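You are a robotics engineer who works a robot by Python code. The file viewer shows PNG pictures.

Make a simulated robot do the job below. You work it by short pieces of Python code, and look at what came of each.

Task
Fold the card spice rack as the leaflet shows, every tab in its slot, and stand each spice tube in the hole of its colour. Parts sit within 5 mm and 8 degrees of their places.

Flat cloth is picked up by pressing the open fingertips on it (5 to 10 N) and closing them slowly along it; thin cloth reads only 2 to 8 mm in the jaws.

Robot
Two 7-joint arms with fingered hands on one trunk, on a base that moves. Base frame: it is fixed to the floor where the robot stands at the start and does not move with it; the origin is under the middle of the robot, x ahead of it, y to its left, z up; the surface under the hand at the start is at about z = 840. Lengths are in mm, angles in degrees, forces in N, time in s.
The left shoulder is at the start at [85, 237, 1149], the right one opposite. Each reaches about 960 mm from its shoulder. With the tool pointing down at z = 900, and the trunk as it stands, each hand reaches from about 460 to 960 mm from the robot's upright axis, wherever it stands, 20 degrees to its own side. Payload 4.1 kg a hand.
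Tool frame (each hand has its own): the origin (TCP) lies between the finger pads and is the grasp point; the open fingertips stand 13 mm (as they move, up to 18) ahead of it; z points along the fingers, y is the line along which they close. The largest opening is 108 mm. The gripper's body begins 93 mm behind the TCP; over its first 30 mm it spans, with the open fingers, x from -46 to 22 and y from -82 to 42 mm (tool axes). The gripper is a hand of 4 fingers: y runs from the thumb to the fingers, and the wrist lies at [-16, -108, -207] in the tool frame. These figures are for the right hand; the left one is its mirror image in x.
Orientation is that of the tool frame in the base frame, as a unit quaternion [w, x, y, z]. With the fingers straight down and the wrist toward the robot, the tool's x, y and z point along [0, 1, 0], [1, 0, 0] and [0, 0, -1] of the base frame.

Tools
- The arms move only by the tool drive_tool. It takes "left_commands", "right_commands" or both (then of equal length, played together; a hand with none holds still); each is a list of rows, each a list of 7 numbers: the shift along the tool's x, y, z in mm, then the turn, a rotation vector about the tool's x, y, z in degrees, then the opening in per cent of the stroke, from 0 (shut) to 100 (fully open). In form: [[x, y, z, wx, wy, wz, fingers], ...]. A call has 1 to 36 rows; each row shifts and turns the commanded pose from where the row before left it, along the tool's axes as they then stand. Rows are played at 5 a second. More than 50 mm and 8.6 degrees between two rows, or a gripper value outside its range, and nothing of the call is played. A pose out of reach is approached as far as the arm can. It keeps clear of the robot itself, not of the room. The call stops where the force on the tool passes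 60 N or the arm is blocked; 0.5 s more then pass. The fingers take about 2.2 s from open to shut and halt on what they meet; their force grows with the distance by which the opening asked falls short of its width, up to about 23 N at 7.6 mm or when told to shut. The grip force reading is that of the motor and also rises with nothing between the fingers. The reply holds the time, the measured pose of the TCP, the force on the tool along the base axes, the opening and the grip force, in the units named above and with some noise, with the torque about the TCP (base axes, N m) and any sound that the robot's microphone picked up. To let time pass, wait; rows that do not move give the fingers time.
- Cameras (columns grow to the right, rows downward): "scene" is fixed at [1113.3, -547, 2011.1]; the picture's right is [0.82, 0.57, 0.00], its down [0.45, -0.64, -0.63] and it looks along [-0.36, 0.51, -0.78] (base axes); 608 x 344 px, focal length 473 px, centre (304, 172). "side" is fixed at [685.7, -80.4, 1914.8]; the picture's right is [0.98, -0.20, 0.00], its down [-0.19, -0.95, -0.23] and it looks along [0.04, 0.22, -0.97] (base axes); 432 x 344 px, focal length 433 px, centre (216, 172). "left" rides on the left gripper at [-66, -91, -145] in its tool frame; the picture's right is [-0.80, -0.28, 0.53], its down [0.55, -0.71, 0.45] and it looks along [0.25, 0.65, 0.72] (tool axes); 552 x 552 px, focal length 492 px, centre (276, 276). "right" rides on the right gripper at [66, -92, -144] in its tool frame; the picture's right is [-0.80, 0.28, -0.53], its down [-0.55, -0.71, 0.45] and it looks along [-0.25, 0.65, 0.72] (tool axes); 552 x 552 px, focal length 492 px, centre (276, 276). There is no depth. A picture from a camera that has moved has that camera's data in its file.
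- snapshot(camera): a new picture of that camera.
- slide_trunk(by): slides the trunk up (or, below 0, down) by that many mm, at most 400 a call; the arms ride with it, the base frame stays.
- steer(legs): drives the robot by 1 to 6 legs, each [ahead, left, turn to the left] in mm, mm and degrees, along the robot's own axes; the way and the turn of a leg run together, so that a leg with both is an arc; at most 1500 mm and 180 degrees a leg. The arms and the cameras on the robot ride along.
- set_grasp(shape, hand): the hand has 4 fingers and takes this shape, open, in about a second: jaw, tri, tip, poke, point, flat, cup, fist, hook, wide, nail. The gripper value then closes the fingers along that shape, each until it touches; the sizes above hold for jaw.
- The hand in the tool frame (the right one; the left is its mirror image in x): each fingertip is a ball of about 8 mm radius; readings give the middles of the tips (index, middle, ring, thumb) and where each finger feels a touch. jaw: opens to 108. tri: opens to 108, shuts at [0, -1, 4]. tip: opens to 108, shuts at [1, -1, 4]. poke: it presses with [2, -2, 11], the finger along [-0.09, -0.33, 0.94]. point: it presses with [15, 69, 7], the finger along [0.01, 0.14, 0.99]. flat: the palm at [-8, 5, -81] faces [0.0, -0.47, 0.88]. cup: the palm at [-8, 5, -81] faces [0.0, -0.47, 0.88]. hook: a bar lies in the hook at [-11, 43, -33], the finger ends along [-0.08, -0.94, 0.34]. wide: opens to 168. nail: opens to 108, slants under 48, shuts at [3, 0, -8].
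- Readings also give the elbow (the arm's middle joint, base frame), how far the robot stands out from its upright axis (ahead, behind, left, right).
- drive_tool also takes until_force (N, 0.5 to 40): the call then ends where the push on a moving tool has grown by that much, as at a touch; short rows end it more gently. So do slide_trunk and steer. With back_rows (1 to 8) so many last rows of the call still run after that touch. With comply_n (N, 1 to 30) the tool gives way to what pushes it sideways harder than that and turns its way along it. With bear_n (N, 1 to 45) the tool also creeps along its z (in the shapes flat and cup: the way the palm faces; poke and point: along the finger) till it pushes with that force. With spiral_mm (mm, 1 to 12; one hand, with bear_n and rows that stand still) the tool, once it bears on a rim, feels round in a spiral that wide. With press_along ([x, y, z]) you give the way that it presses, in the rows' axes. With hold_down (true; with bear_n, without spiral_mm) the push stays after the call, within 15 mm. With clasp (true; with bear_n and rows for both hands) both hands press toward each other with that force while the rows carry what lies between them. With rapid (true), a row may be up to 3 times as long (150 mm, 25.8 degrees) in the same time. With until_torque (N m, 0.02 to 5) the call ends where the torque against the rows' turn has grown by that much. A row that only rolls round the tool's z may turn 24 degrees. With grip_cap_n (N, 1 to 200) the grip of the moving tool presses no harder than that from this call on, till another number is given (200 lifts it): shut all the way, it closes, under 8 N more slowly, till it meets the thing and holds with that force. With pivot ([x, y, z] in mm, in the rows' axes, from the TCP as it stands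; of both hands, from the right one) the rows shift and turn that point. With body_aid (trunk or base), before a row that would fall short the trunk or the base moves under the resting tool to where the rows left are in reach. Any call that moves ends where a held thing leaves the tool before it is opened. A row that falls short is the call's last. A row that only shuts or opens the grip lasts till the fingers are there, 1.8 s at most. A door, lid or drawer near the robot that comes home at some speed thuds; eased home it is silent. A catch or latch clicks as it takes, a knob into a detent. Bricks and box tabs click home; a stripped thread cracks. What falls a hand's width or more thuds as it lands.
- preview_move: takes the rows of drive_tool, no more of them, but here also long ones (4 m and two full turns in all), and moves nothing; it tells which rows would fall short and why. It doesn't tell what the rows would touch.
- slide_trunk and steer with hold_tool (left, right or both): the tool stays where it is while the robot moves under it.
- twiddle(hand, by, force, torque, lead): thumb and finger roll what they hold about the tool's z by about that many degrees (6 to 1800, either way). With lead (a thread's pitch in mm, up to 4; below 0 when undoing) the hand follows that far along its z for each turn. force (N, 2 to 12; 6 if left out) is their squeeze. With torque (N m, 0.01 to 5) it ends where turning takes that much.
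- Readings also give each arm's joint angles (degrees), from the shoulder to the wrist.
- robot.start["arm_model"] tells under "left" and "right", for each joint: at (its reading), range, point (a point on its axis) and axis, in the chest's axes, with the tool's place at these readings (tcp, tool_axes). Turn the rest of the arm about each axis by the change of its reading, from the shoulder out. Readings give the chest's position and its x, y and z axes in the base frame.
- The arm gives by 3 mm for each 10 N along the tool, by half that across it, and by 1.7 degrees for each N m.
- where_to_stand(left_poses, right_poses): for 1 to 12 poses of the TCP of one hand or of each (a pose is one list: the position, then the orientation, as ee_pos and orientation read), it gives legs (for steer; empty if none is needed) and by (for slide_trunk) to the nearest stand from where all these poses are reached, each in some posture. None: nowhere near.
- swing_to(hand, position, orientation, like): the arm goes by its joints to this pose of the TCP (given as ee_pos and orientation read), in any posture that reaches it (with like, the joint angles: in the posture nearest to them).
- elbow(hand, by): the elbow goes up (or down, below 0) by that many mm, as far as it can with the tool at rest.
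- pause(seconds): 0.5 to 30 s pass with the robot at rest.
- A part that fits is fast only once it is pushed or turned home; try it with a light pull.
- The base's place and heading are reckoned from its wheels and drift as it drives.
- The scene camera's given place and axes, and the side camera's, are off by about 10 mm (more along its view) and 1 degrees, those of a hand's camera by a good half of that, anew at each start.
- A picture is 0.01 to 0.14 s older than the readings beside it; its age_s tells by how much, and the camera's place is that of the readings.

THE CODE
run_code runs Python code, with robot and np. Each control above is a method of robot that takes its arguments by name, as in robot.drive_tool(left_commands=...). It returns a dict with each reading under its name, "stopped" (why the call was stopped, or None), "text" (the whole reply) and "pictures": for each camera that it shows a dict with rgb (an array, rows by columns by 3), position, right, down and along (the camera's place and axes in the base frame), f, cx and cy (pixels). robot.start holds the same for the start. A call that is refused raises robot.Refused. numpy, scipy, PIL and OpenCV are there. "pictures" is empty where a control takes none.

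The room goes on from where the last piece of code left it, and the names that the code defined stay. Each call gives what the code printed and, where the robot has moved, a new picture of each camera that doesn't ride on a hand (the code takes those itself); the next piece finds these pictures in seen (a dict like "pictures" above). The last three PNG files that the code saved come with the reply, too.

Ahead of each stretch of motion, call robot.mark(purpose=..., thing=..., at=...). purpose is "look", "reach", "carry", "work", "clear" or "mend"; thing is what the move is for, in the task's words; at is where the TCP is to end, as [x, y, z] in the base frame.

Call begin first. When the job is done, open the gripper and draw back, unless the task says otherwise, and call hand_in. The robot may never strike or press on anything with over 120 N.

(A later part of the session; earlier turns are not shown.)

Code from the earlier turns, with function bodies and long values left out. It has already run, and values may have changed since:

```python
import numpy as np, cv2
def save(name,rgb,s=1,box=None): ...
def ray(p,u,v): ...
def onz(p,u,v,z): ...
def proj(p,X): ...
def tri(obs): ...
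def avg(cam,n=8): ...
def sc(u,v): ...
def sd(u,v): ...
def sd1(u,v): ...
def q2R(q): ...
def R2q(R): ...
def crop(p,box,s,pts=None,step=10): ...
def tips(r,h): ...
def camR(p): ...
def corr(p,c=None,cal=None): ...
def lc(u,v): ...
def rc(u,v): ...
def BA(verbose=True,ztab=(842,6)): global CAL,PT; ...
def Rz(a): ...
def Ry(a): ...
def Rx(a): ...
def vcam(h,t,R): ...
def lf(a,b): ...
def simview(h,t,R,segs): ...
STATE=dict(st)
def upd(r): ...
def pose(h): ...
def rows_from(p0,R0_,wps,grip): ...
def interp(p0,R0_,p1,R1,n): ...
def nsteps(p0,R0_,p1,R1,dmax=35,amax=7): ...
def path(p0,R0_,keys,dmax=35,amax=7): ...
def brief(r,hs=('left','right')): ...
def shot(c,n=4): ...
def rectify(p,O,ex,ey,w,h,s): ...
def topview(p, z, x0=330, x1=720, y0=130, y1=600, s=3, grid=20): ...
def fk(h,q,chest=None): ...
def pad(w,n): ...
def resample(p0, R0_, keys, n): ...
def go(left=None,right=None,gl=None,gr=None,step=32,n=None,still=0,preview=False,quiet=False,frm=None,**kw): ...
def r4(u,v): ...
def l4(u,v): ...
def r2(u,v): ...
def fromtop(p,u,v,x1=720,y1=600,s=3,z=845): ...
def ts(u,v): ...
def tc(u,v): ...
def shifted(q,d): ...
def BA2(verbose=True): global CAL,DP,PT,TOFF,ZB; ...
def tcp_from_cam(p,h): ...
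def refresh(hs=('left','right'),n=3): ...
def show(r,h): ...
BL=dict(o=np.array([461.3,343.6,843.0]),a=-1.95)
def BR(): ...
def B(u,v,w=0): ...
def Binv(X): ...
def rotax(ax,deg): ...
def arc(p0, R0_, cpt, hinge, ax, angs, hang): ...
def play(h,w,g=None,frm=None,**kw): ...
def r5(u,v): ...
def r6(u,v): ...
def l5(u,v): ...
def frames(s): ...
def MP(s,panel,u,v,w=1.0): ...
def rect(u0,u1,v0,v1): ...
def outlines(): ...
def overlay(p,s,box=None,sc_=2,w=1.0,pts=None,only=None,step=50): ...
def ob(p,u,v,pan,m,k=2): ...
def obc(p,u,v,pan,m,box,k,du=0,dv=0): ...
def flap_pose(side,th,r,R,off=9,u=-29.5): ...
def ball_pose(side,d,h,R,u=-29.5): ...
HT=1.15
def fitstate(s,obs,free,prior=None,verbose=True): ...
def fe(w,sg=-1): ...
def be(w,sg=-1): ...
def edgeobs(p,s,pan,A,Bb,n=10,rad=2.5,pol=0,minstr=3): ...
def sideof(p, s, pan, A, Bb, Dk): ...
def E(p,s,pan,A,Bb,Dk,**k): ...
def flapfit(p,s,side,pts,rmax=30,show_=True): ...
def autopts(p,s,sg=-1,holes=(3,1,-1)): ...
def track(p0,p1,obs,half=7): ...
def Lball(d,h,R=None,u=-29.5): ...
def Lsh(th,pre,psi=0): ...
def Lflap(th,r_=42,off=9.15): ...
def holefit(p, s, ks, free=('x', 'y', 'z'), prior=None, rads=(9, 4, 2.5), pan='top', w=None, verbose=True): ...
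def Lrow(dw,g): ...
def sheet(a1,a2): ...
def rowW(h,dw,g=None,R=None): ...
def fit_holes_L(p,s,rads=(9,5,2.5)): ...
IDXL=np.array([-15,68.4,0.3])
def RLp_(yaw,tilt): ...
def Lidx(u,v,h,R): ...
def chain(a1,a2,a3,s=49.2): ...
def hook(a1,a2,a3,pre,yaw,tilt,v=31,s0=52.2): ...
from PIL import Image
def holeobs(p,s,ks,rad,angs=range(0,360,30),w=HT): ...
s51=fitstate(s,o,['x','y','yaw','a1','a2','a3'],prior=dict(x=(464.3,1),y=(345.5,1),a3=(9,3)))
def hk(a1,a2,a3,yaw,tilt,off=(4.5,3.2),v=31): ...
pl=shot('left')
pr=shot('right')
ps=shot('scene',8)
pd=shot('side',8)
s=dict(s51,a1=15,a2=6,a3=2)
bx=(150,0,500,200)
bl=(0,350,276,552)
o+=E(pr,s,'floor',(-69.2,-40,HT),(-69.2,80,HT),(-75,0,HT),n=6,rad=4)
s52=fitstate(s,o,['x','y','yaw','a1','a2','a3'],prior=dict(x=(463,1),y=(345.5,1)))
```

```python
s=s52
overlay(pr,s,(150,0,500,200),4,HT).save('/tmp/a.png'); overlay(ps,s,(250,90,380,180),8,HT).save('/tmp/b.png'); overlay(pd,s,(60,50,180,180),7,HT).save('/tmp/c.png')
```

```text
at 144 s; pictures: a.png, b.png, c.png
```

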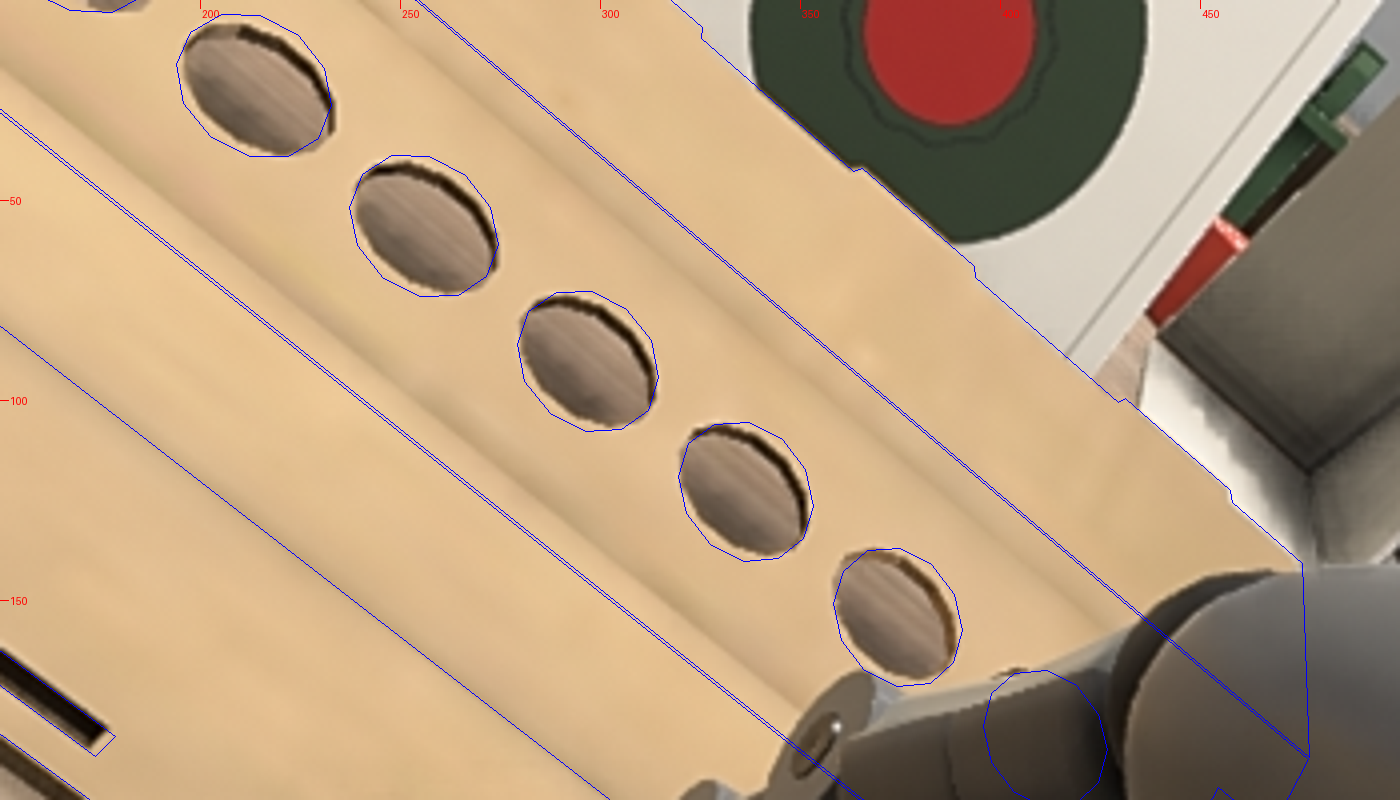

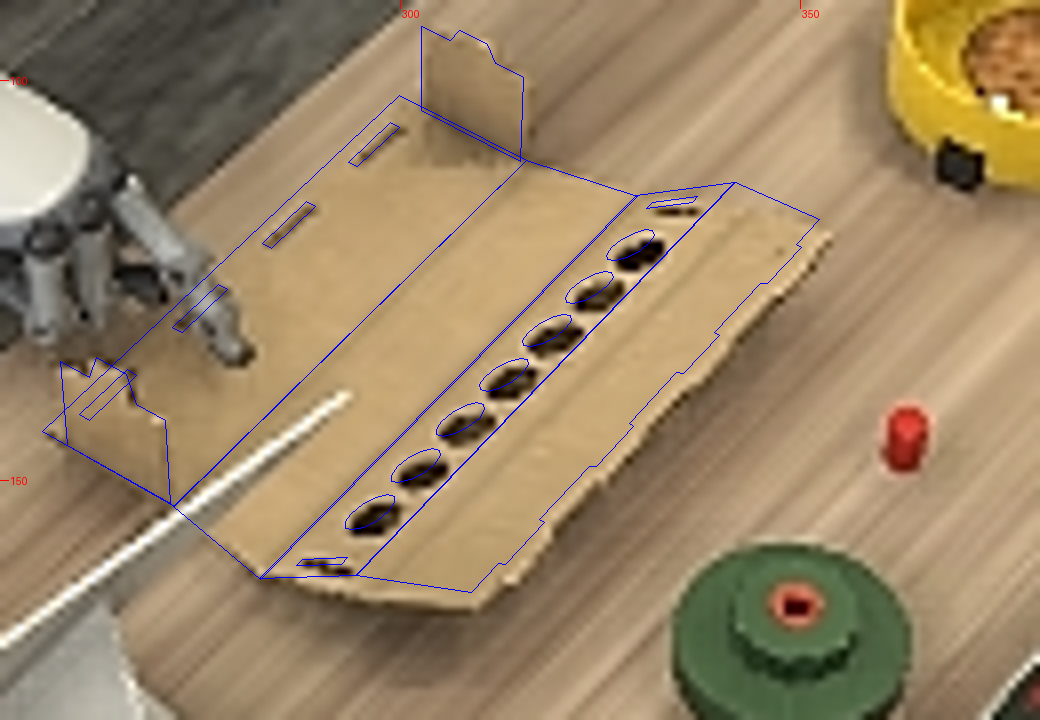

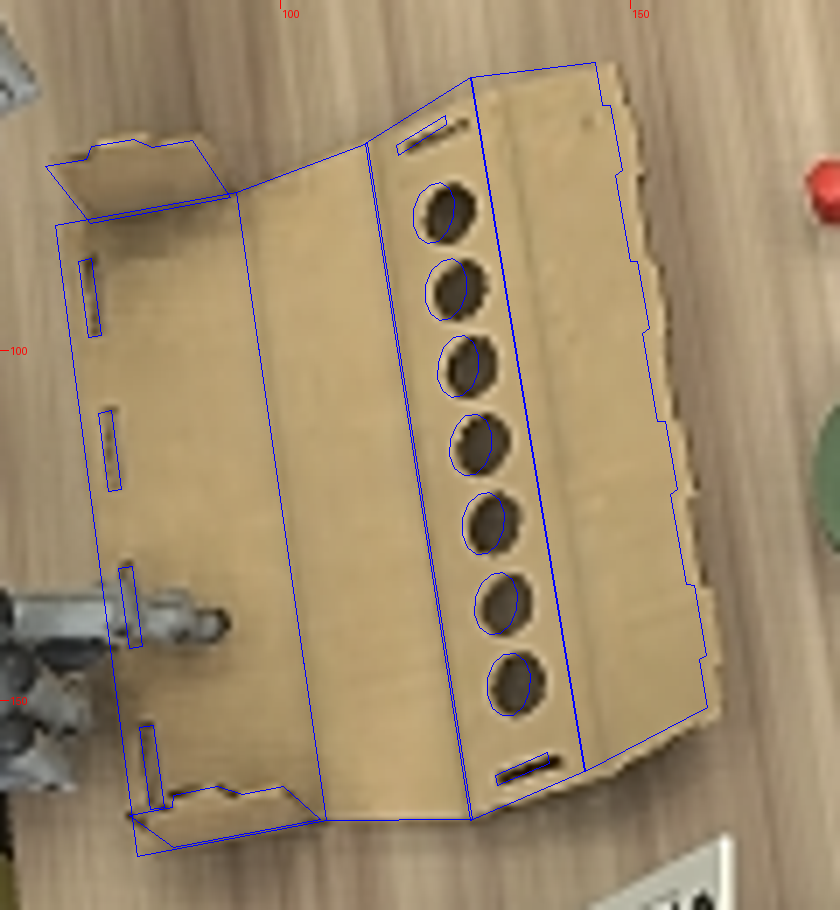

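```python
bs=(250,90,380,180); bd=(60,50,180,180)
o2=o+[obc(ps,640,254,'top',(82,93,HT),bs,8),obc(ps,511,382,'top',(82,0,HT),bs,8),obc(ps,373,519,'top',(82,-93,HT),bs,8),
 obc(pd,451,213,'top',(82,93,HT),bd,7),obc(pd,483,445,'top',(82,0,HT),bd,7),obc(pd,517,683,'top',(82,-93,HT),bd,7),obc(pd,613,63,'front',(161.2,124.6,HT),bd,7),obc(ps,832,236,'front',(161.2,124.6,HT),bs,8)]
s52=fitstate(dict(s,a1=9,a2=10,a3=5,x=463,yaw=-0.3),o2,['x','y','yaw','a1','a2','a3'],prior=dict(x=(463,1),y=(345.5,1),a3=(5,3)))
print(chain(s52['a1'],s52['a2'],s52['a3'],52.2))
s=s52
overlay(pr,s,(150,0,500,200),4,HT).save('/tmp/a.png'); overlay(pd,s,(60,50,180,180),7,HT).save('/tmp/c.png')
```

```text
{'x': 462.4, 'y': 345.2, 'yaw': -0.4, 'z': 842.3, 'roll': 0, 'pitch': 0, 'aR': 90, 'aL': 90.5, 'a1': 6.0, 'a2': 17.7, 'a3': 0.7}
[[0.3, 0.7], [0.2, 0.9], [0.4, 0.8], [0.7, 1.0], [0.6, 1.1], [0.6, 2.1], [-0.1, -0.0], [0.2, 0.7], [-2.2, 1.5], [-2.3, 1.5], [-2.2, 1.9], [-2.5, 2.1], [-3.7, 5.1], [-0.5, 0.0], [-0.6, 0.0], [-0.6, 0.0], [-0.7, 0.0], [-0.7, 0.0], [-0.7, 0.0], [0.4, 0.0], [0.4, 0.0], [0.3, 0.0], [0.3, 0.0], [0.1, 0.0], [0.1, 0.0], [-0.9, -0.6], [-0.2, -0.3], [0.6, -0.1], [-2.0, 0.2], [-0.8, 0.1], [0.3, 0.6], [-1.4, -0.0], [-1.1, -2.2]]
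(array([154.21040496,  51.06515001]), np.float64(0.42570248096604785))
at 144 s; pictures: a.png, c.png
```

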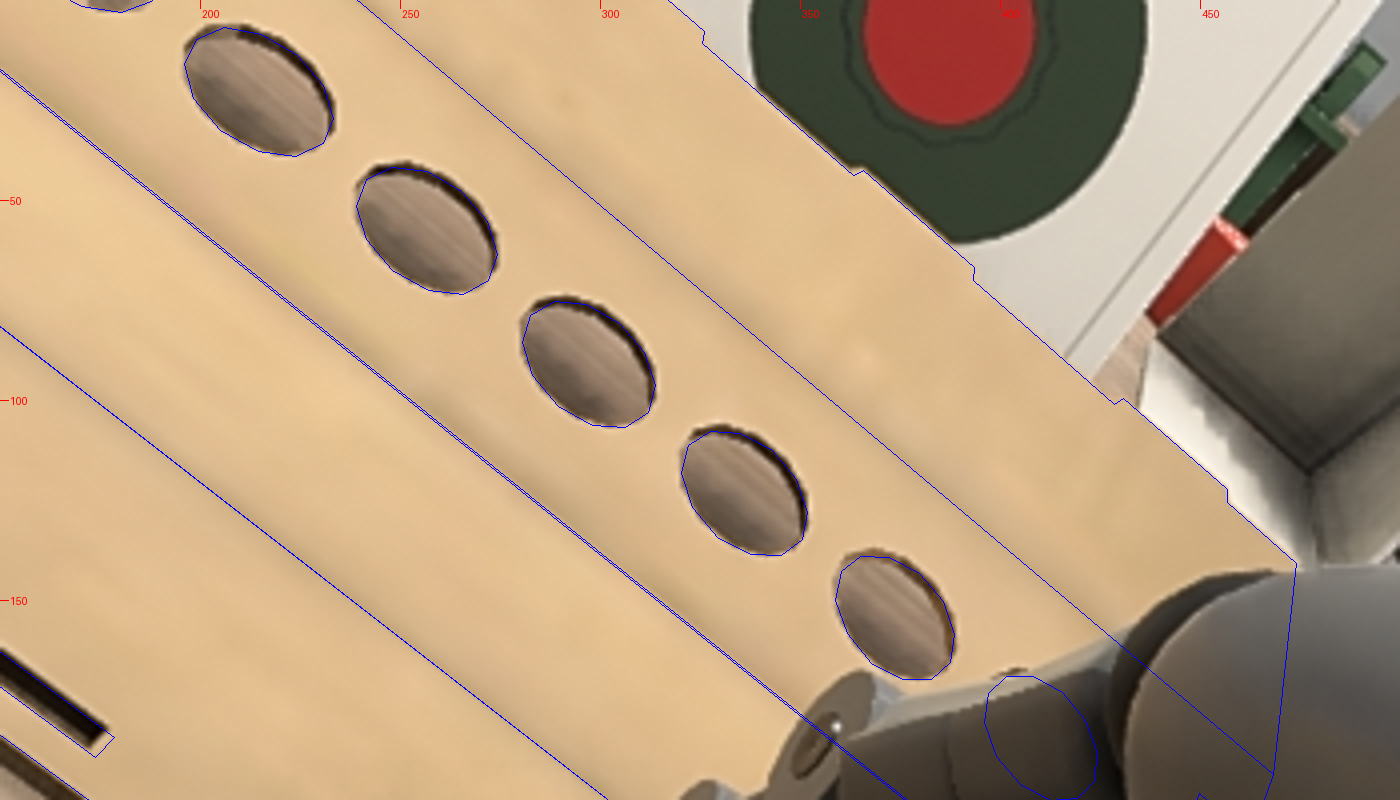

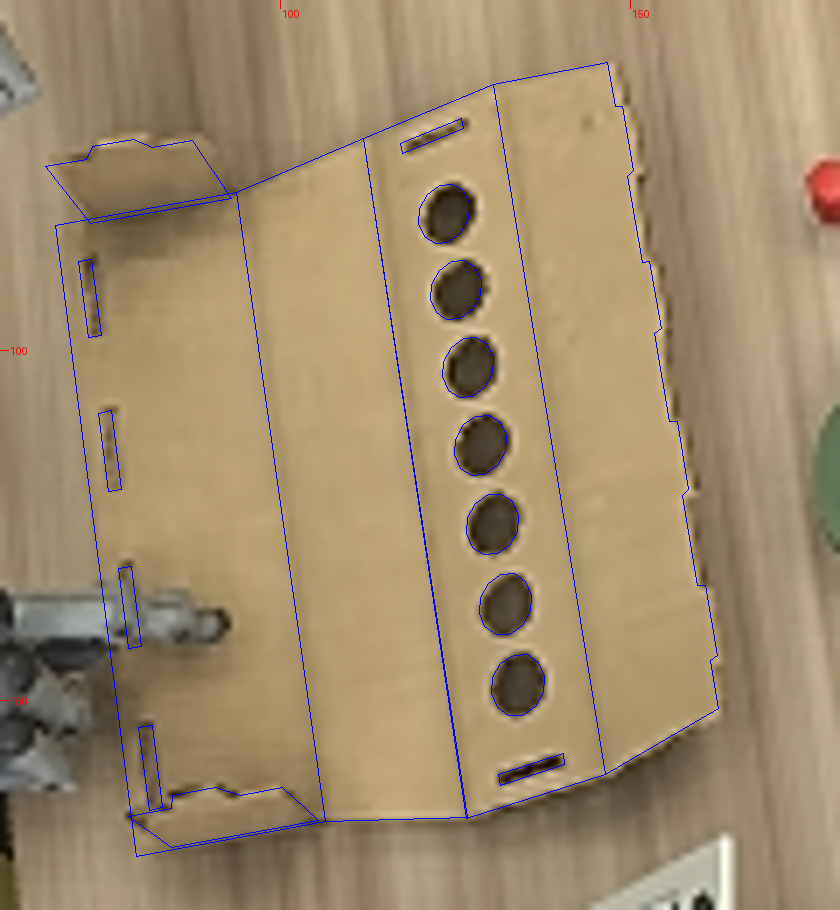

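```python
BL['o']=np.array([462.6,345.4,841.1]); BL['a']=-0.4
RF=6.8
def edgehook(a1,a2,a3,yaw,tilt,ov=18,v=0):
    e,t=chain(a1,a2,a3,49.2); return Lidx(e[0]+HT*np.sin(t)+RF,v,e[1]-ov,RLp_(yaw,tilt))
def faceball(a1,a2,a3,s):
    e,t=chain(a1,a2,a3,s); return e+(RF+HT)*np.array([np.sin(t),-np.cos(t)])
def facepush(a1,a2,a3,s,yaw,tilt,v=0):
    c=faceball(a1,a2,a3,s); return Lidx(c[0],v,c[1],RLp_(yaw,tilt))
A=[Lidx(60,15,122,RLp_(-78,9)),Lidx(140,3,92,RLp_(-76,6)),Lidx(164,0,66,RLp_(-76,5)),Lidx(164,0,33,RLp_(-76,5))]
W=[edgehook(8,19,1,-76,5),edgehook(15,25,3,-77,5),edgehook(25,32,5,-80,6),edgehook(35,34,6,-84,7),edgehook(46,33,7,-88,8,19),
   facepush(57,32,6,25,-90,9),facepush(68,30,4,12,-90,10),facepush(78,29,1,0,-90,10),facepush(86,29,0,-7,-90,10),facepush(90.5,33,0,-8,-90,10)]
for q,Q in A+W: print(Binv(q+Q@IDXL).round(1), 'thumb',Binv(q+Q@np.array([-10.6,33.9,-29.8])).round(0))
refresh(); p,R=pose('left')
wa,L_=resample(p,R,A,9); print(L_); ww,L_=resample(*A[-1],W,18); print(L_)
print(robot.preview_move(left_commands=rows_from(p,R,wa+ww,100))['text'])
```

```text
[ 60.  15. 122.] thumb [ 56.  54. 146.]
[140.   3.  92.] thumb [135.  40. 118.]
[164.   0.  66.] thumb [159.  37.  93.]
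[164.   0.  33.] thumb [159.  37.  60.]
[155.7  -0.   39.6] thumb [151.  37.  67.]
[139.8  -0.   67.6] thumb [136.  37.  95.]
[110.7   0.   97.7] thumb [109.  38. 124.]
[ 84.7  -0.  115.4] thumb [ 85.  38. 141.]
[ 58.9   0.  126.4] thumb [ 62.  38. 151.]
[ 35.1  -0.  129.2] thumb [ 40.  39. 154.]
[ 16.4   0.  121. ] thumb [ 21.  39. 145.]
[  0.8   0.  110.7] thumb [  5.  39. 134.]
[-11.6   0.  103.3] thumb [ -7.  39. 127.]
[-22.5   0.   99.7] thumb [-18.  39. 123.]
281.3397470484233
217.77877130374102
every row is in reach
left fingertips at the last pose, as now bent (base frame): [[439.0, 348.0, 944.0], [466.0, 432.0, 991.0], [482.0, 435.0, 997.0], [444.0, 385.0, 967.0]]
at 144 s; pictures: scene, side
```

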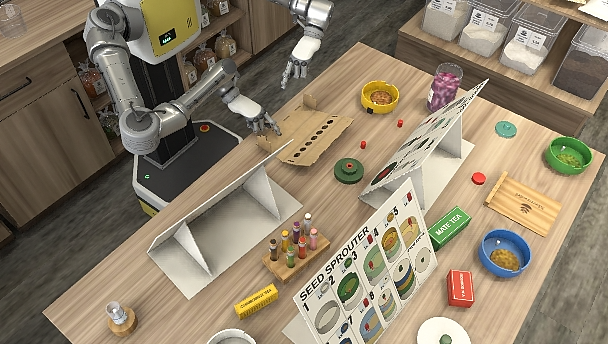

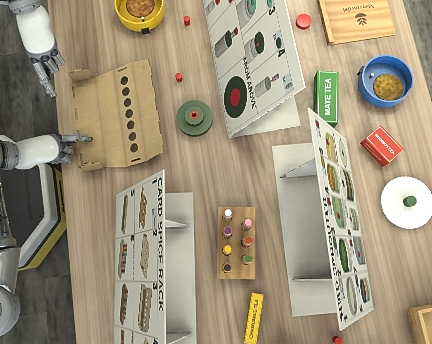

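```python
A=[Lidx(60,15,122,RLp_(-80,10)),Lidx(138,3,92,RLp_(-83,9)),Lidx(163,0,66,RLp_(-84,8)),Lidx(163,0,36,RLp_(-84,8))]
W=[edgehook(8,19,1,-86,8,15),edgehook(15,25,3,-89,8,16),edgehook(25,32,5,-92,8,17),edgehook(35,34,6,-92,8,19),edgehook(46,33,7,-92,8,21),
   facepush(57,32,6,24,-91,9),facepush(68,30,4,12,-90,10),facepush(78,29,1,0,-90,10),facepush(86,29,0,-7,-90,10),facepush(90.5,33,0,-8,-90,10)]
for q,Q in A+W: print(Binv(q+Q@IDXL).round(1), 'thumb',Binv(q+Q@np.array([-10.6,33.9,-29.8])).round(0))
wa,L_=resample(p,R,A,9); print(L_); ww,L_=resample(*A[-1],W,18); print(L_)
print(robot.preview_move(left_commands=rows_from(p,R,wa+ww,100))['text'])
```

```text
[ 60.  15. 122.] thumb [ 58.  54. 146.]
[138.   3.  92.] thumb [138.  42. 116.]
[163.   0.  66.] thumb [163.  39.  91.]
[163.   0.  36.] thumb [163.  39.  61.]
[155.7  -0.   42.6] thumb [157.  39.  68.]
[139.8  -0.   69.6] thumb [143.  38.  95.]
[110.7   0.   98.7] thumb [116.  38. 124.]
[ 84.7  -0.  114.4] thumb [ 90.  38. 139.]
[ 58.9   0.  124.4] thumb [ 65.  38. 149.]
[ 35.2   0.  128.2] thumb [ 40.  39. 153.]
[ 16.4   0.  121. ] thumb [ 21.  39. 145.]
[  0.8   0.  110.7] thumb [  5.  39. 134.]
[-11.6   0.  103.3] thumb [ -7.  39. 127.]
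[-22.5   0.   99.7] thumb [-18.  39. 123.]
287.12015863554024
227.81724960832125
every row is in reach
left fingertips at the last pose, as now bent (base frame): [[440.0, 348.0, 944.0], [466.0, 432.0, 991.0], [482.0, 435.0, 998.0], [444.0, 386.0, 967.0]]
at 144 s; pictures: scene, side
```

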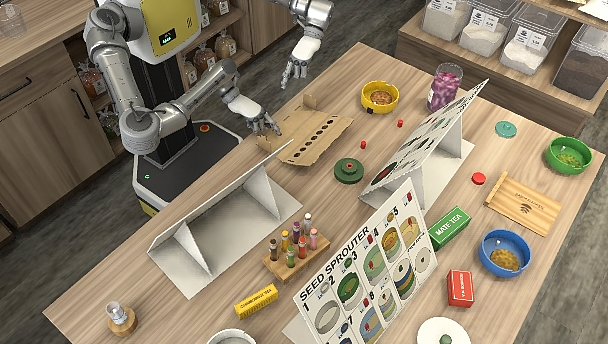

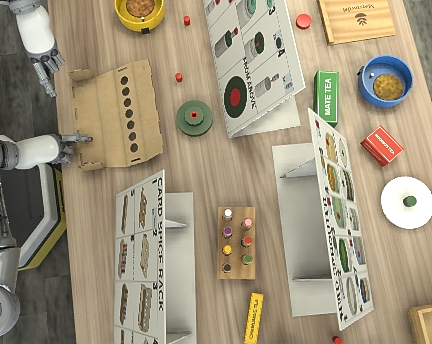

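```python
refresh(['left'])
robot.mark(purpose='mend',thing='back wall of the card spice rack (hook the edge again, deeper)',at=[float(x) for x in A[-1][0].round(0)])
r=go(left=A,step=32)
refresh(); p,R=pose('left'); print('idx',Binv(p+R@IDXL).round(1))
pl=shot('left'); pr=shot('right')
c=Image.new('RGB',(1500,750)); c.paste(overlay(pl,s52,(150,120,400,370),3,HT),(0,0)); c.paste(overlay(pr,s52,(270,0,420,150),5,HT),(750,0)); c.save('/tmp/c.png')
```

```text
t 147.3 stopped None
  left [635.6, 416.6, 867.2] [0.07, 0.996, 0.049, 0.003] F [-0.1, -0.2, 0.5] w 103.8 g 0.1 elb [293.9, 599.6, 1070.8]
  err left [ 1.7  3.4 -0.7] [-0.  0.  0.] tips [-14.9, 66.9, -0.3] [-10.6, 33.9, -29.8] j [72.9, 19.6, -31.6, 37.4, 88.9, -78.6, -64.6]
idx [164.8   0.5  34.5]
at 147 s; pictures: scene, side, c.png
```

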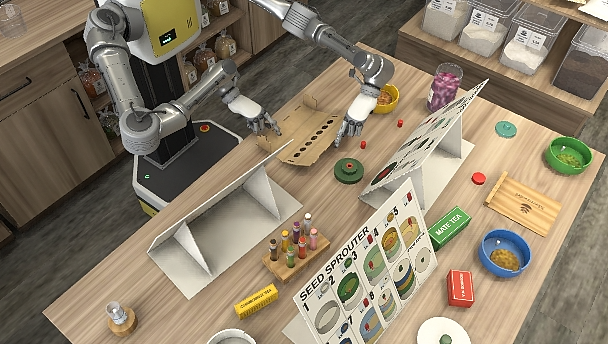

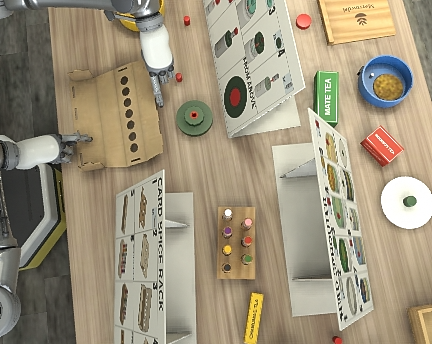

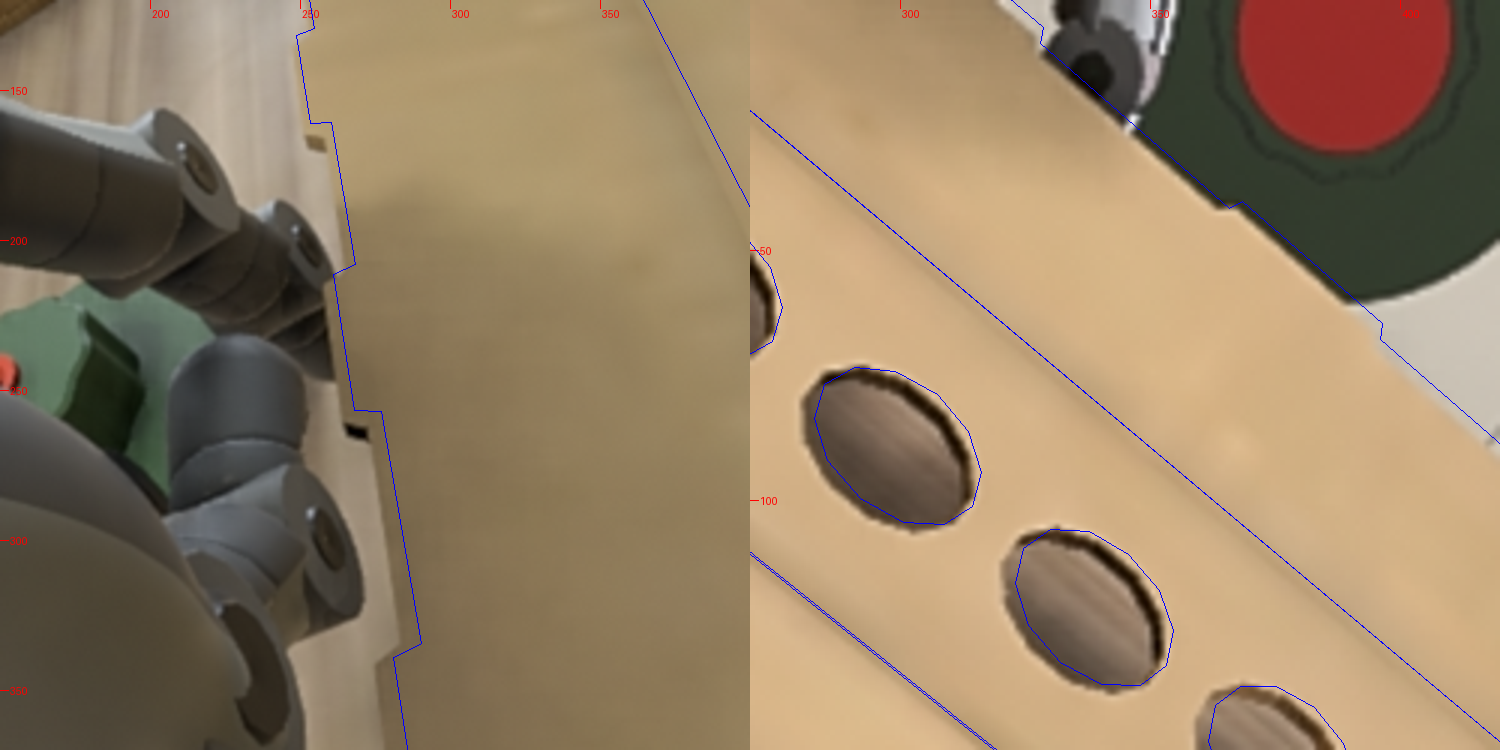

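```python
w,L_=resample(p,R,W[:6],14); print(L_)
robot.mark(purpose='work',thing='back wall of the card spice rack',at=[float(x) for x in W[5][0].round(0)])
r=play('left',w+[w[-1]]*2); show(r,'right'); print(r['left_joint angles'])
refresh()
p,R=pose('left'); print('idx',Binv(p+R@IDXL).round(1),p)
pl=shot('left'); pr=shot('right'); ps=shot('scene',8); pd=shot('side',8)
s=dict(s52,a1=57,a2=32,a3=6)
c=Image.new('RGB',(1104,552)); c.paste(overlay(pl,s,None,1,HT),(0,0)); c.paste(overlay(pr,s,None,1,HT),(552,0)); c.save('/tmp/c.png')
overlay(ps,s,(210,20,380,170),5,-HT).save('/tmp/a.png'); overlay(pd,s,(45,45,165,180),7,-HT).save('/tmp/b.png')
```

```text
162.03418104760394
left stopped None {'ee_pos': [510.7, 414.5, 964.1], 'orientation': [0.077, 0.997, -0.012, 0.001], 'ft_force': [2.0, -1.0, 0.5], 'mean force': [1.19, -0.63, 1.16], 'wrist_torque': [-0.06, 0.03, 0.12], 'width': 0.0, 'grip_force': 0.0, 'fingertips': [[-14.5, 68.1, 1.1], [10.6, -7.4, -61.1], [27.5, -10.1, -67.9], [-10.6, 33.9, -29.8]], 'touch': [[-20.5, 68.3, 1.3], None, None, None]}
right stopped None {'ee_pos': [364.3, 282.4, 832.5], 'orientation': [0.068, 0.678, 0.727, 0.086], 'ft_force': [-0.6, 0.9, 18.3], 'mean force': [-0.47, -0.01, 17.54], 'still pressing with': 16, 'wrist_torque': [0.35, -1.15, 0.02], 'width': 0.1, 'grip_force': 0.1, 'fingertips': [[15.5, 67.0, 0.4], [-11.6, -7.4, -60.9], [-27.0, -11.0, -68.3], [10.7, 33.8, -28.8]], 'touch': [[15.0, 66.2, 5.0], None, None, None]}
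[59.9, 33.8, -28.0, 87.8, 93.1, -85.6, -37.8]
idx [ 32.3   0.8 131.9] [511.52 413.21 962.69]
at 151 s; pictures: scene, side, c.png, a.png, b.png
```

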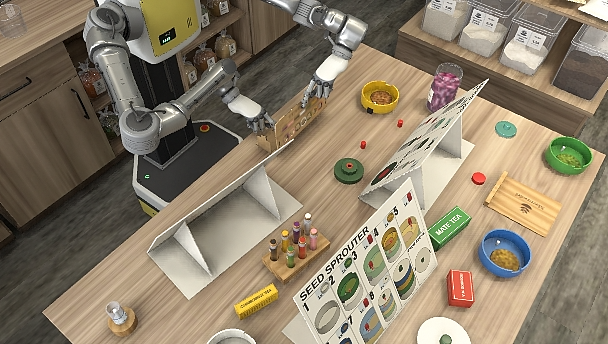

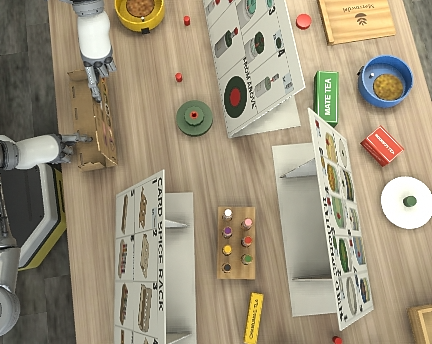

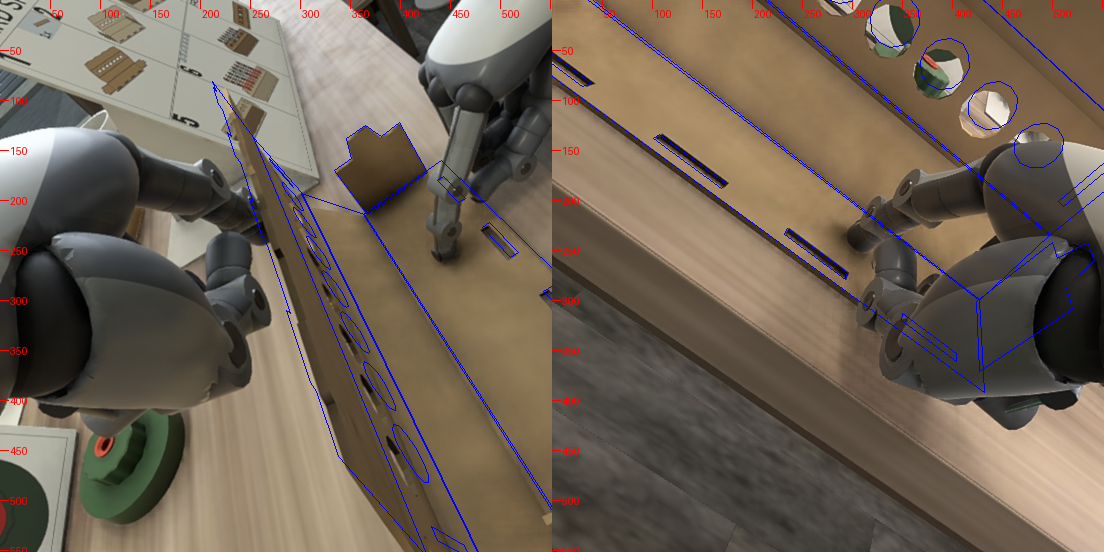

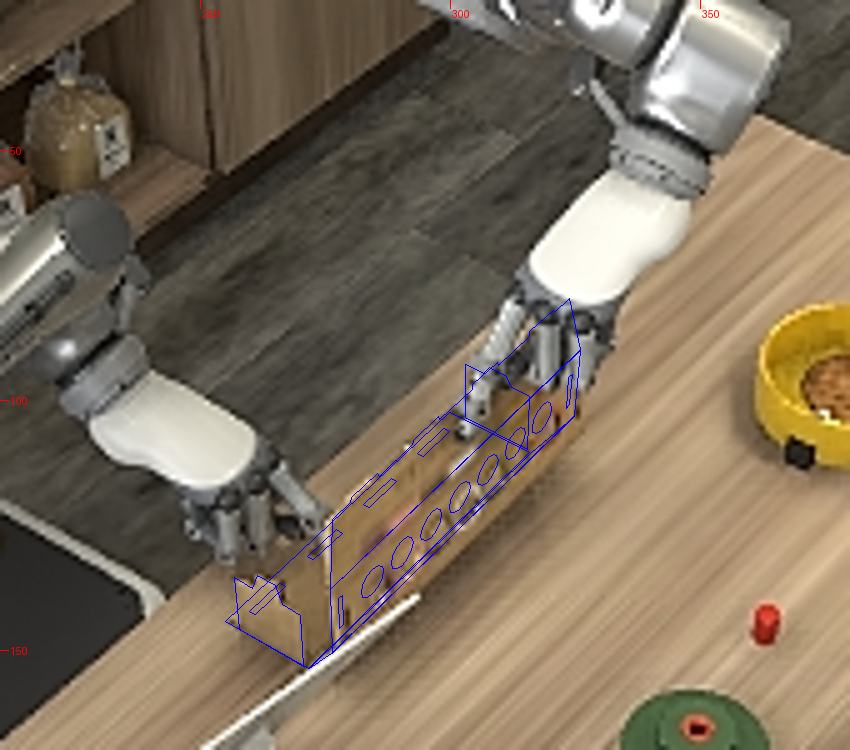

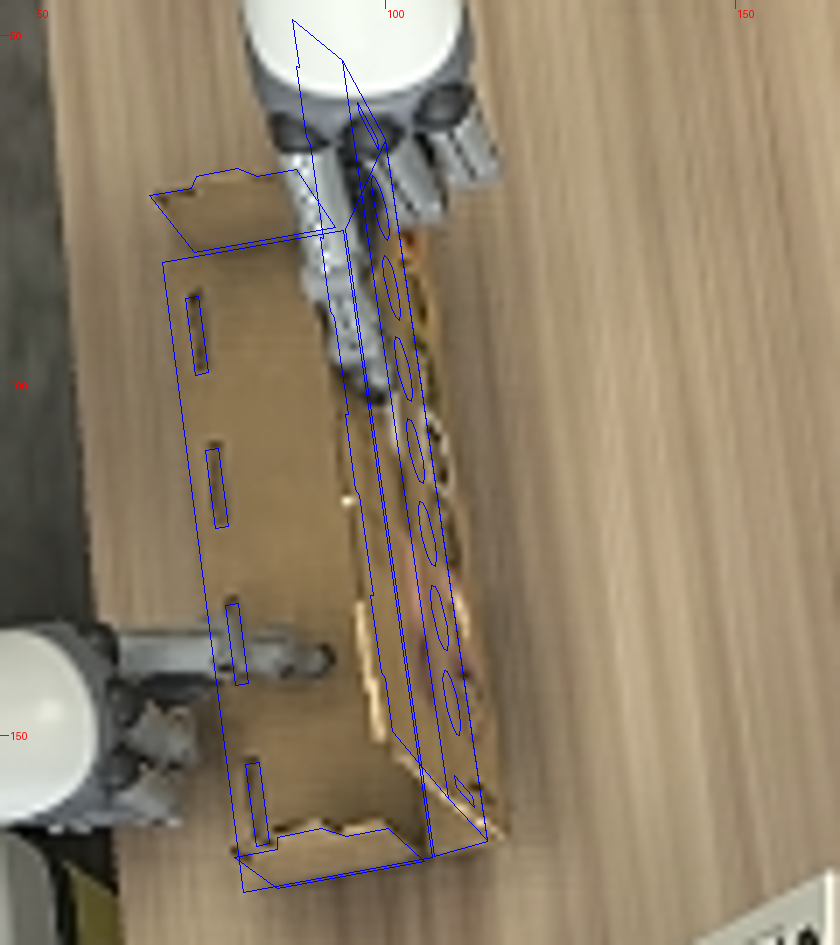

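```python
s=dict(s52,a1=51,a2=44,a3=6)
overlay(pr,s,(250,0,552,200),4,HT).save('/tmp/a.png')
pR,RR=pose('right')
pts=[pR+RR@np.array(x,float) for x in [(15,68,0),(15,66,-30),(15,62,-60),(15,58,-90),(15,40,-110),(15,20,-125)]]
print([Binv(x).round(0) for x in pts])
overlay(pl,s,(200,0,552,552),2,HT,pts=pts).save('/tmp/b.png')
overlay(ps,s,(210,70,330,170),8,-HT,pts=pts).save('/tmp/c.png')
```

```text
[array([-32., -46.,   7.]), array([-40., -47.,  36.]), array([-51., -48.,  64.]), array([-61., -49.,  93.]), array([-83., -51., 108.]), array([-106.,  -53.,  119.])]
at 151 s; pictures: a.png, b.png, c.png
```

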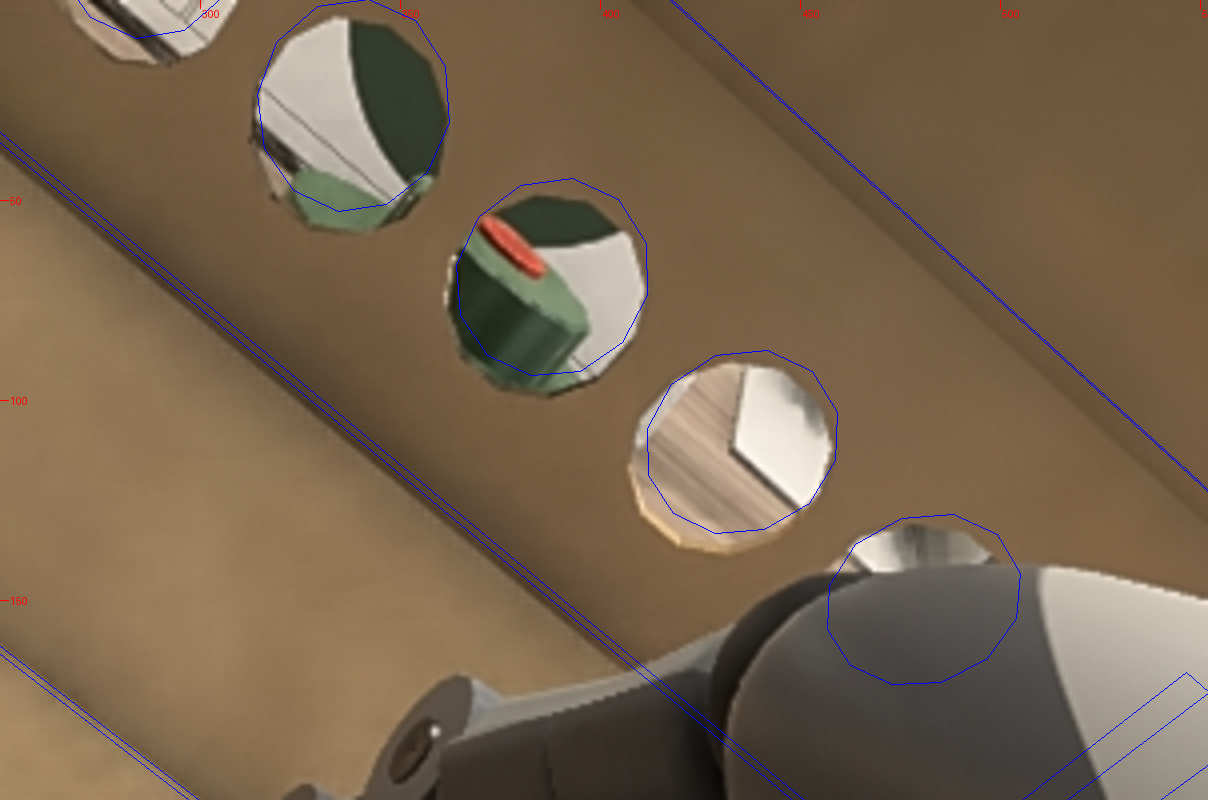

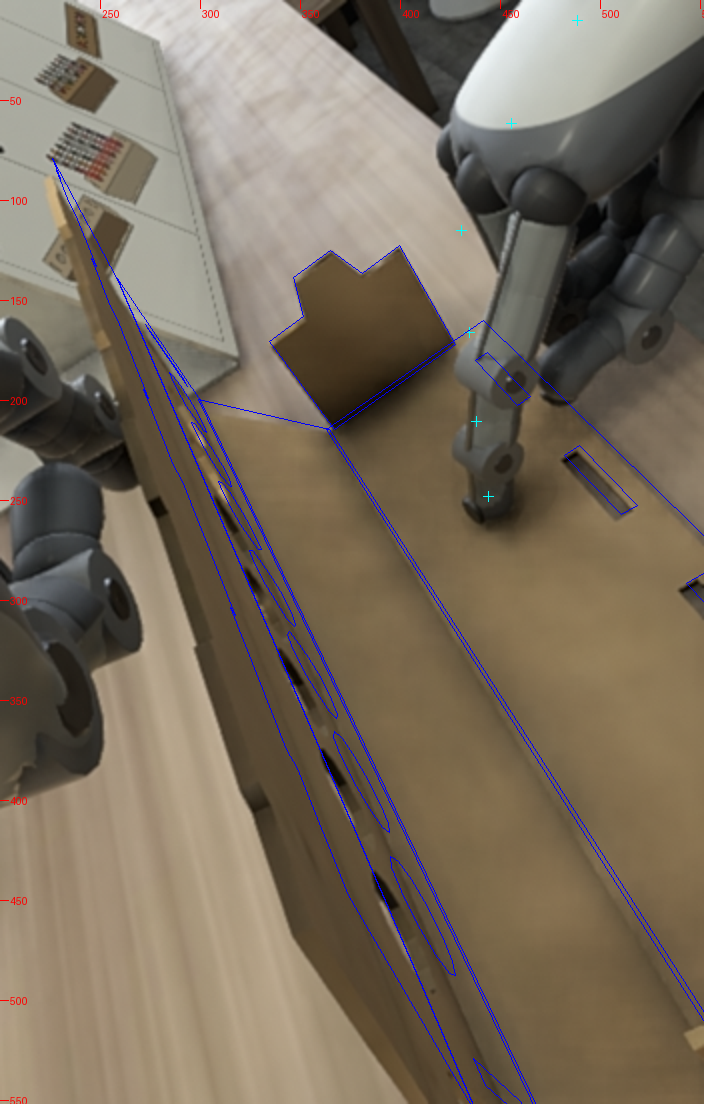

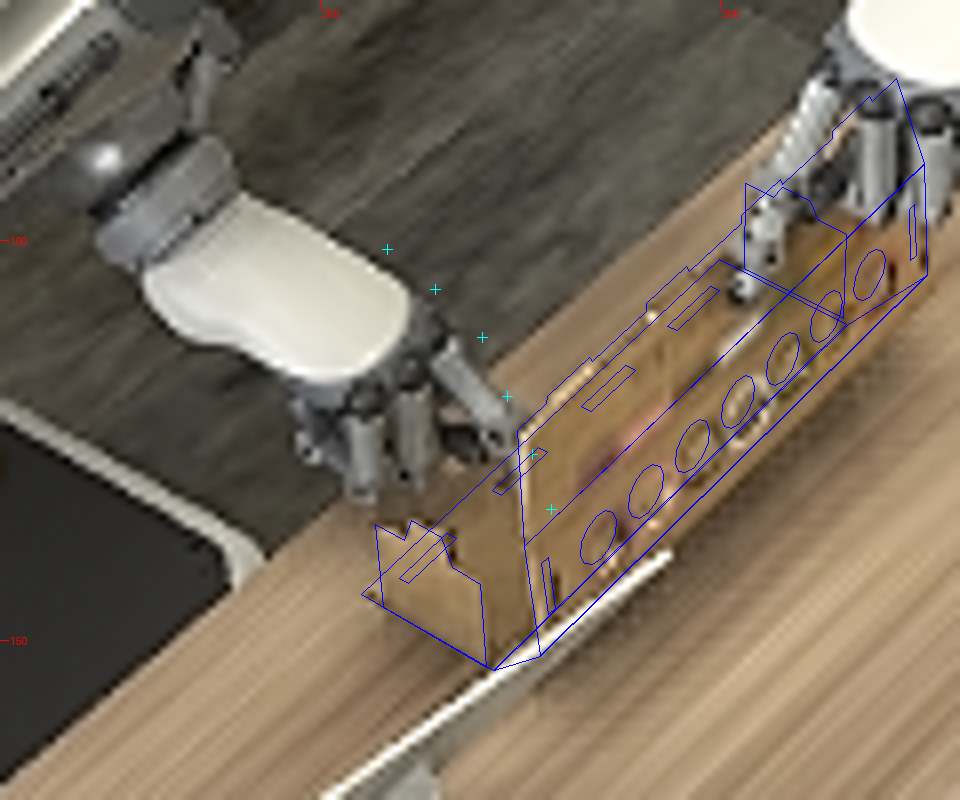

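```python
bx=(250,0,552,200); bl=(200,0,552,552)
o=[obc(pr,350,125,'top',(82,0,0),bx,4),obc(pr,545,296,'top',(82,-31,0),bx,4),obc(pr,731,458,'top',(82,-62,0),bx,4),
   obc(pl,293,936,'front',(164.2,80,-HT),bl,2),obc(pl,195,648,'front',(164.2,44,-HT),bl,2),obc(pl,247,810,'front',(161.2,45,-HT),bl,2)][:3]
for c_ in(-31,31):
    o+=E(pr,s,'floor',(-62.5,c_-12,HT),(-62.5,c_+12,HT),(-60,c_,HT),n=3,rad=3)
o+=E(pr,s,'floor',(-69.2,-40,HT),(-69.2,80,HT),(-75,0,HT),n=6,rad=4)
for a1,a2,a3 in[(48,47,4),(47,48,4),(46,50,4),(48,48,0)]:
    print((a1,a2,a3),faceball(a1,a2,a3,30).round(1), [ (proj(corr(pr),MP(dict(s,a1=a1,a2=a2),'top',82,-31,0))-[250+545/4,296/4]).round(1)])
s=dict(s52,a1=47.5,a2=48,a3=3)
overlay(pl,s,(200,0,552,552),2,-HT).save('/tmp/b.png'); overlay(pd,s,(45,45,165,180),7,-HT).save('/tmp/a.png')
```

```text
(48, 47, 4) [ 32.7 129.3] [array([-0.5, -2.5])]
(47, 48, 4) [ 33.4 128.7] [array([-1.4, -1.7])]
(46, 50, 4) [ 32.5 128. ] [array([-2.3, -0.6])]
(48, 48, 0) [ 33.3 129. ] [array([-0.7, -2.2])]
at 151 s; pictures: b.png, a.png
```

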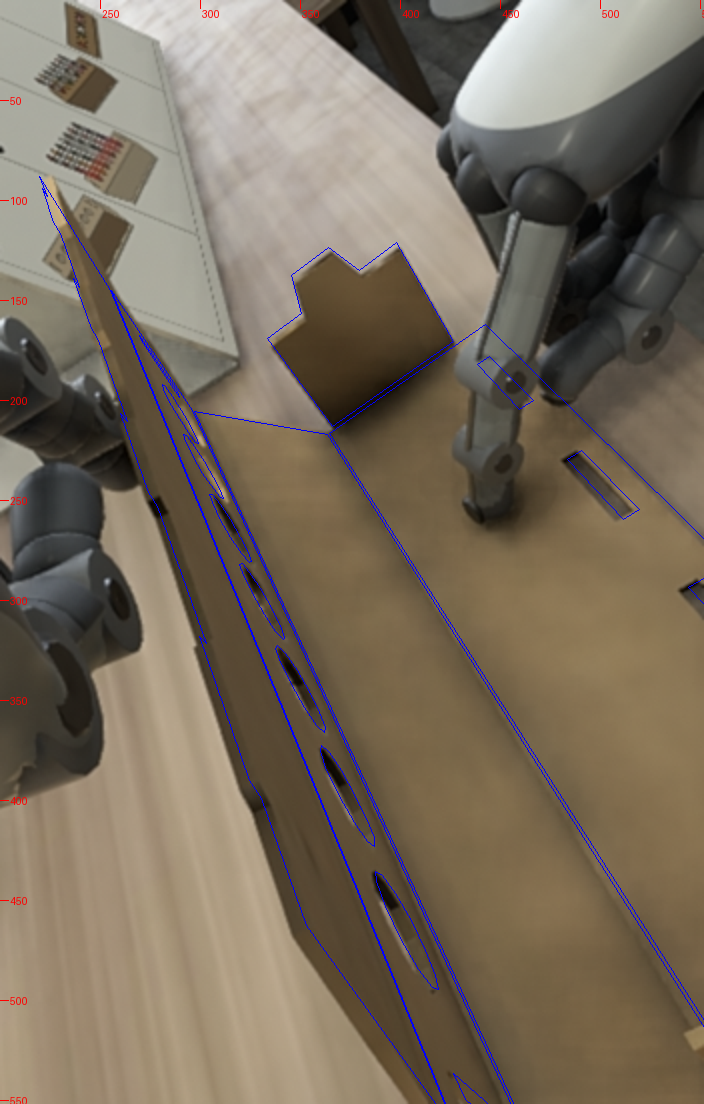

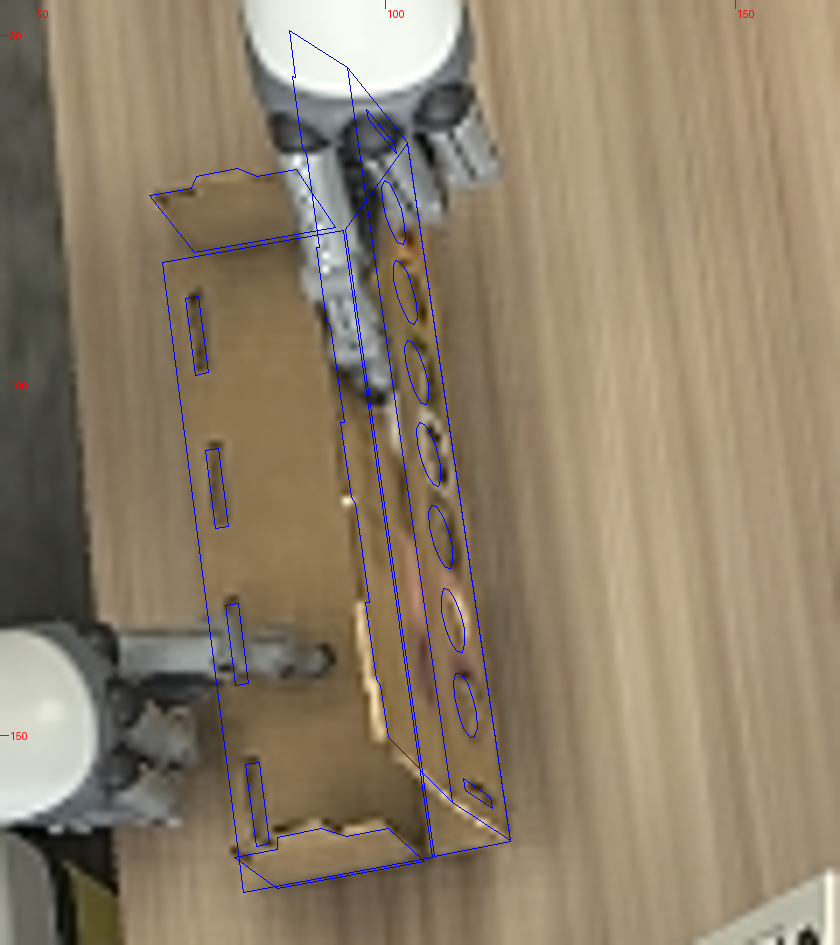

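```python
refresh(['left']); p,R=pose('left'); print('idx',Binv(p+R@IDXL).round(1))
W=[facepush(59,46,3,33,-91,9),facepush(71,44,3,32,-90,10),facepush(82,42,3,30,-90,10),facepush(90.5,41,3,28,-90,10),
   facepush(88,39,1,14,-90,10),facepush(87,39,0,2,-90,10),facepush(88,41,0,-7,-90,10),facepush(90,46,0,-8,-90,10)]
for q,Q in W: print(Binv(q+Q@IDXL).round(1))
w,L_=resample(p,R,W,14); print(L_)
robot.mark(purpose='work',thing='back wall and top of the card spice rack',at=[float(x) for x in W[-1][0].round(0)])
r=play('left',w+[w[-1]]*2); show(r,'right'); print(r['left_joint angles'])
refresh()
p,R=pose('left'); print('idx',Binv(p+R@IDXL).round(1),p)
pl=shot('left'); pr=shot('right'); ps=shot('scene',8); pd=shot('side',8)
s=dict(s52,a1=90,a2=46,a3=0)
c=Image.new('RGB',(1104,552)); c.paste(overlay(pl,s,None,1,-HT),(0,0)); c.paste(overlay(pr,s,None,1,HT),(552,0)); c.save('/tmp/c.png')
overlay(ps,s,(200,40,350,170),6,-HT).save('/tmp/a.png'); overlay(pd,s,(25,45,145,180),7,-HT).save('/tmp/b.png')
```

```text
idx [ 32.3   0.8 131.9]
[  8.6   0.  136.4]
[-16.4   0.  135.5]
[-38.   0. 130.]
[-54.2   0.  122.5]
[-36.6   0.  115.8]
[-27.3   0.  106.8]
[-25.4   0.   98.2]
[-31.9  -0.   93.8]
138.86449120663386
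left stopped None {'ee_pos': [444.4, 413.1, 924.6], 'orientation': [0.09, 0.996, -0.005, -0.001], 'ft_force': [-0.3, -1.1, 2.8], 'mean force': [-0.73, 0.55, 3.12], 'wrist_torque': [-0.25, 0.05, 0.0], 'width': 0.0, 'grip_force': 0.0, 'fingertips': [[-14.9, 68.7, -1.5], [10.6, -7.4, -61.1], [27.5, -10.1, -67.9], [-10.6, 33.9, -29.8]], 'touch': [[-20.0, 74.5, 5.6], None, None, None]}
right stopped None {'ee_pos': [364.1, 282.3, 832.3], 'orientation': [0.068, 0.678, 0.727, 0.086], 'ft_force': [-1.2, 0.5, 15.7], 'mean force': [-1.31, -0.64, 17.3], 'still pressing with': 16, 'wrist_torque': [0.31, -1.08, 0.02], 'width': 0.1, 'grip_force': 0.0, 'fingertips': [[14.8, 67.3, -0.2], [-11.6, -7.4, -60.9], [-27.0, -11.0, -68.3], [10.7, 33.8, -28.8]], 'touch': [[15.5, 66.8, 4.4], None, None, None]}
[49.5, 36.8, -27.8, 104.0, 90.5, -81.3, -31.0]
idx [-33.5  -1.2  95.2] [444.85 411.56 924.2 ]
at 154 s; pictures: scene, side, c.png, a.png, b.png
```

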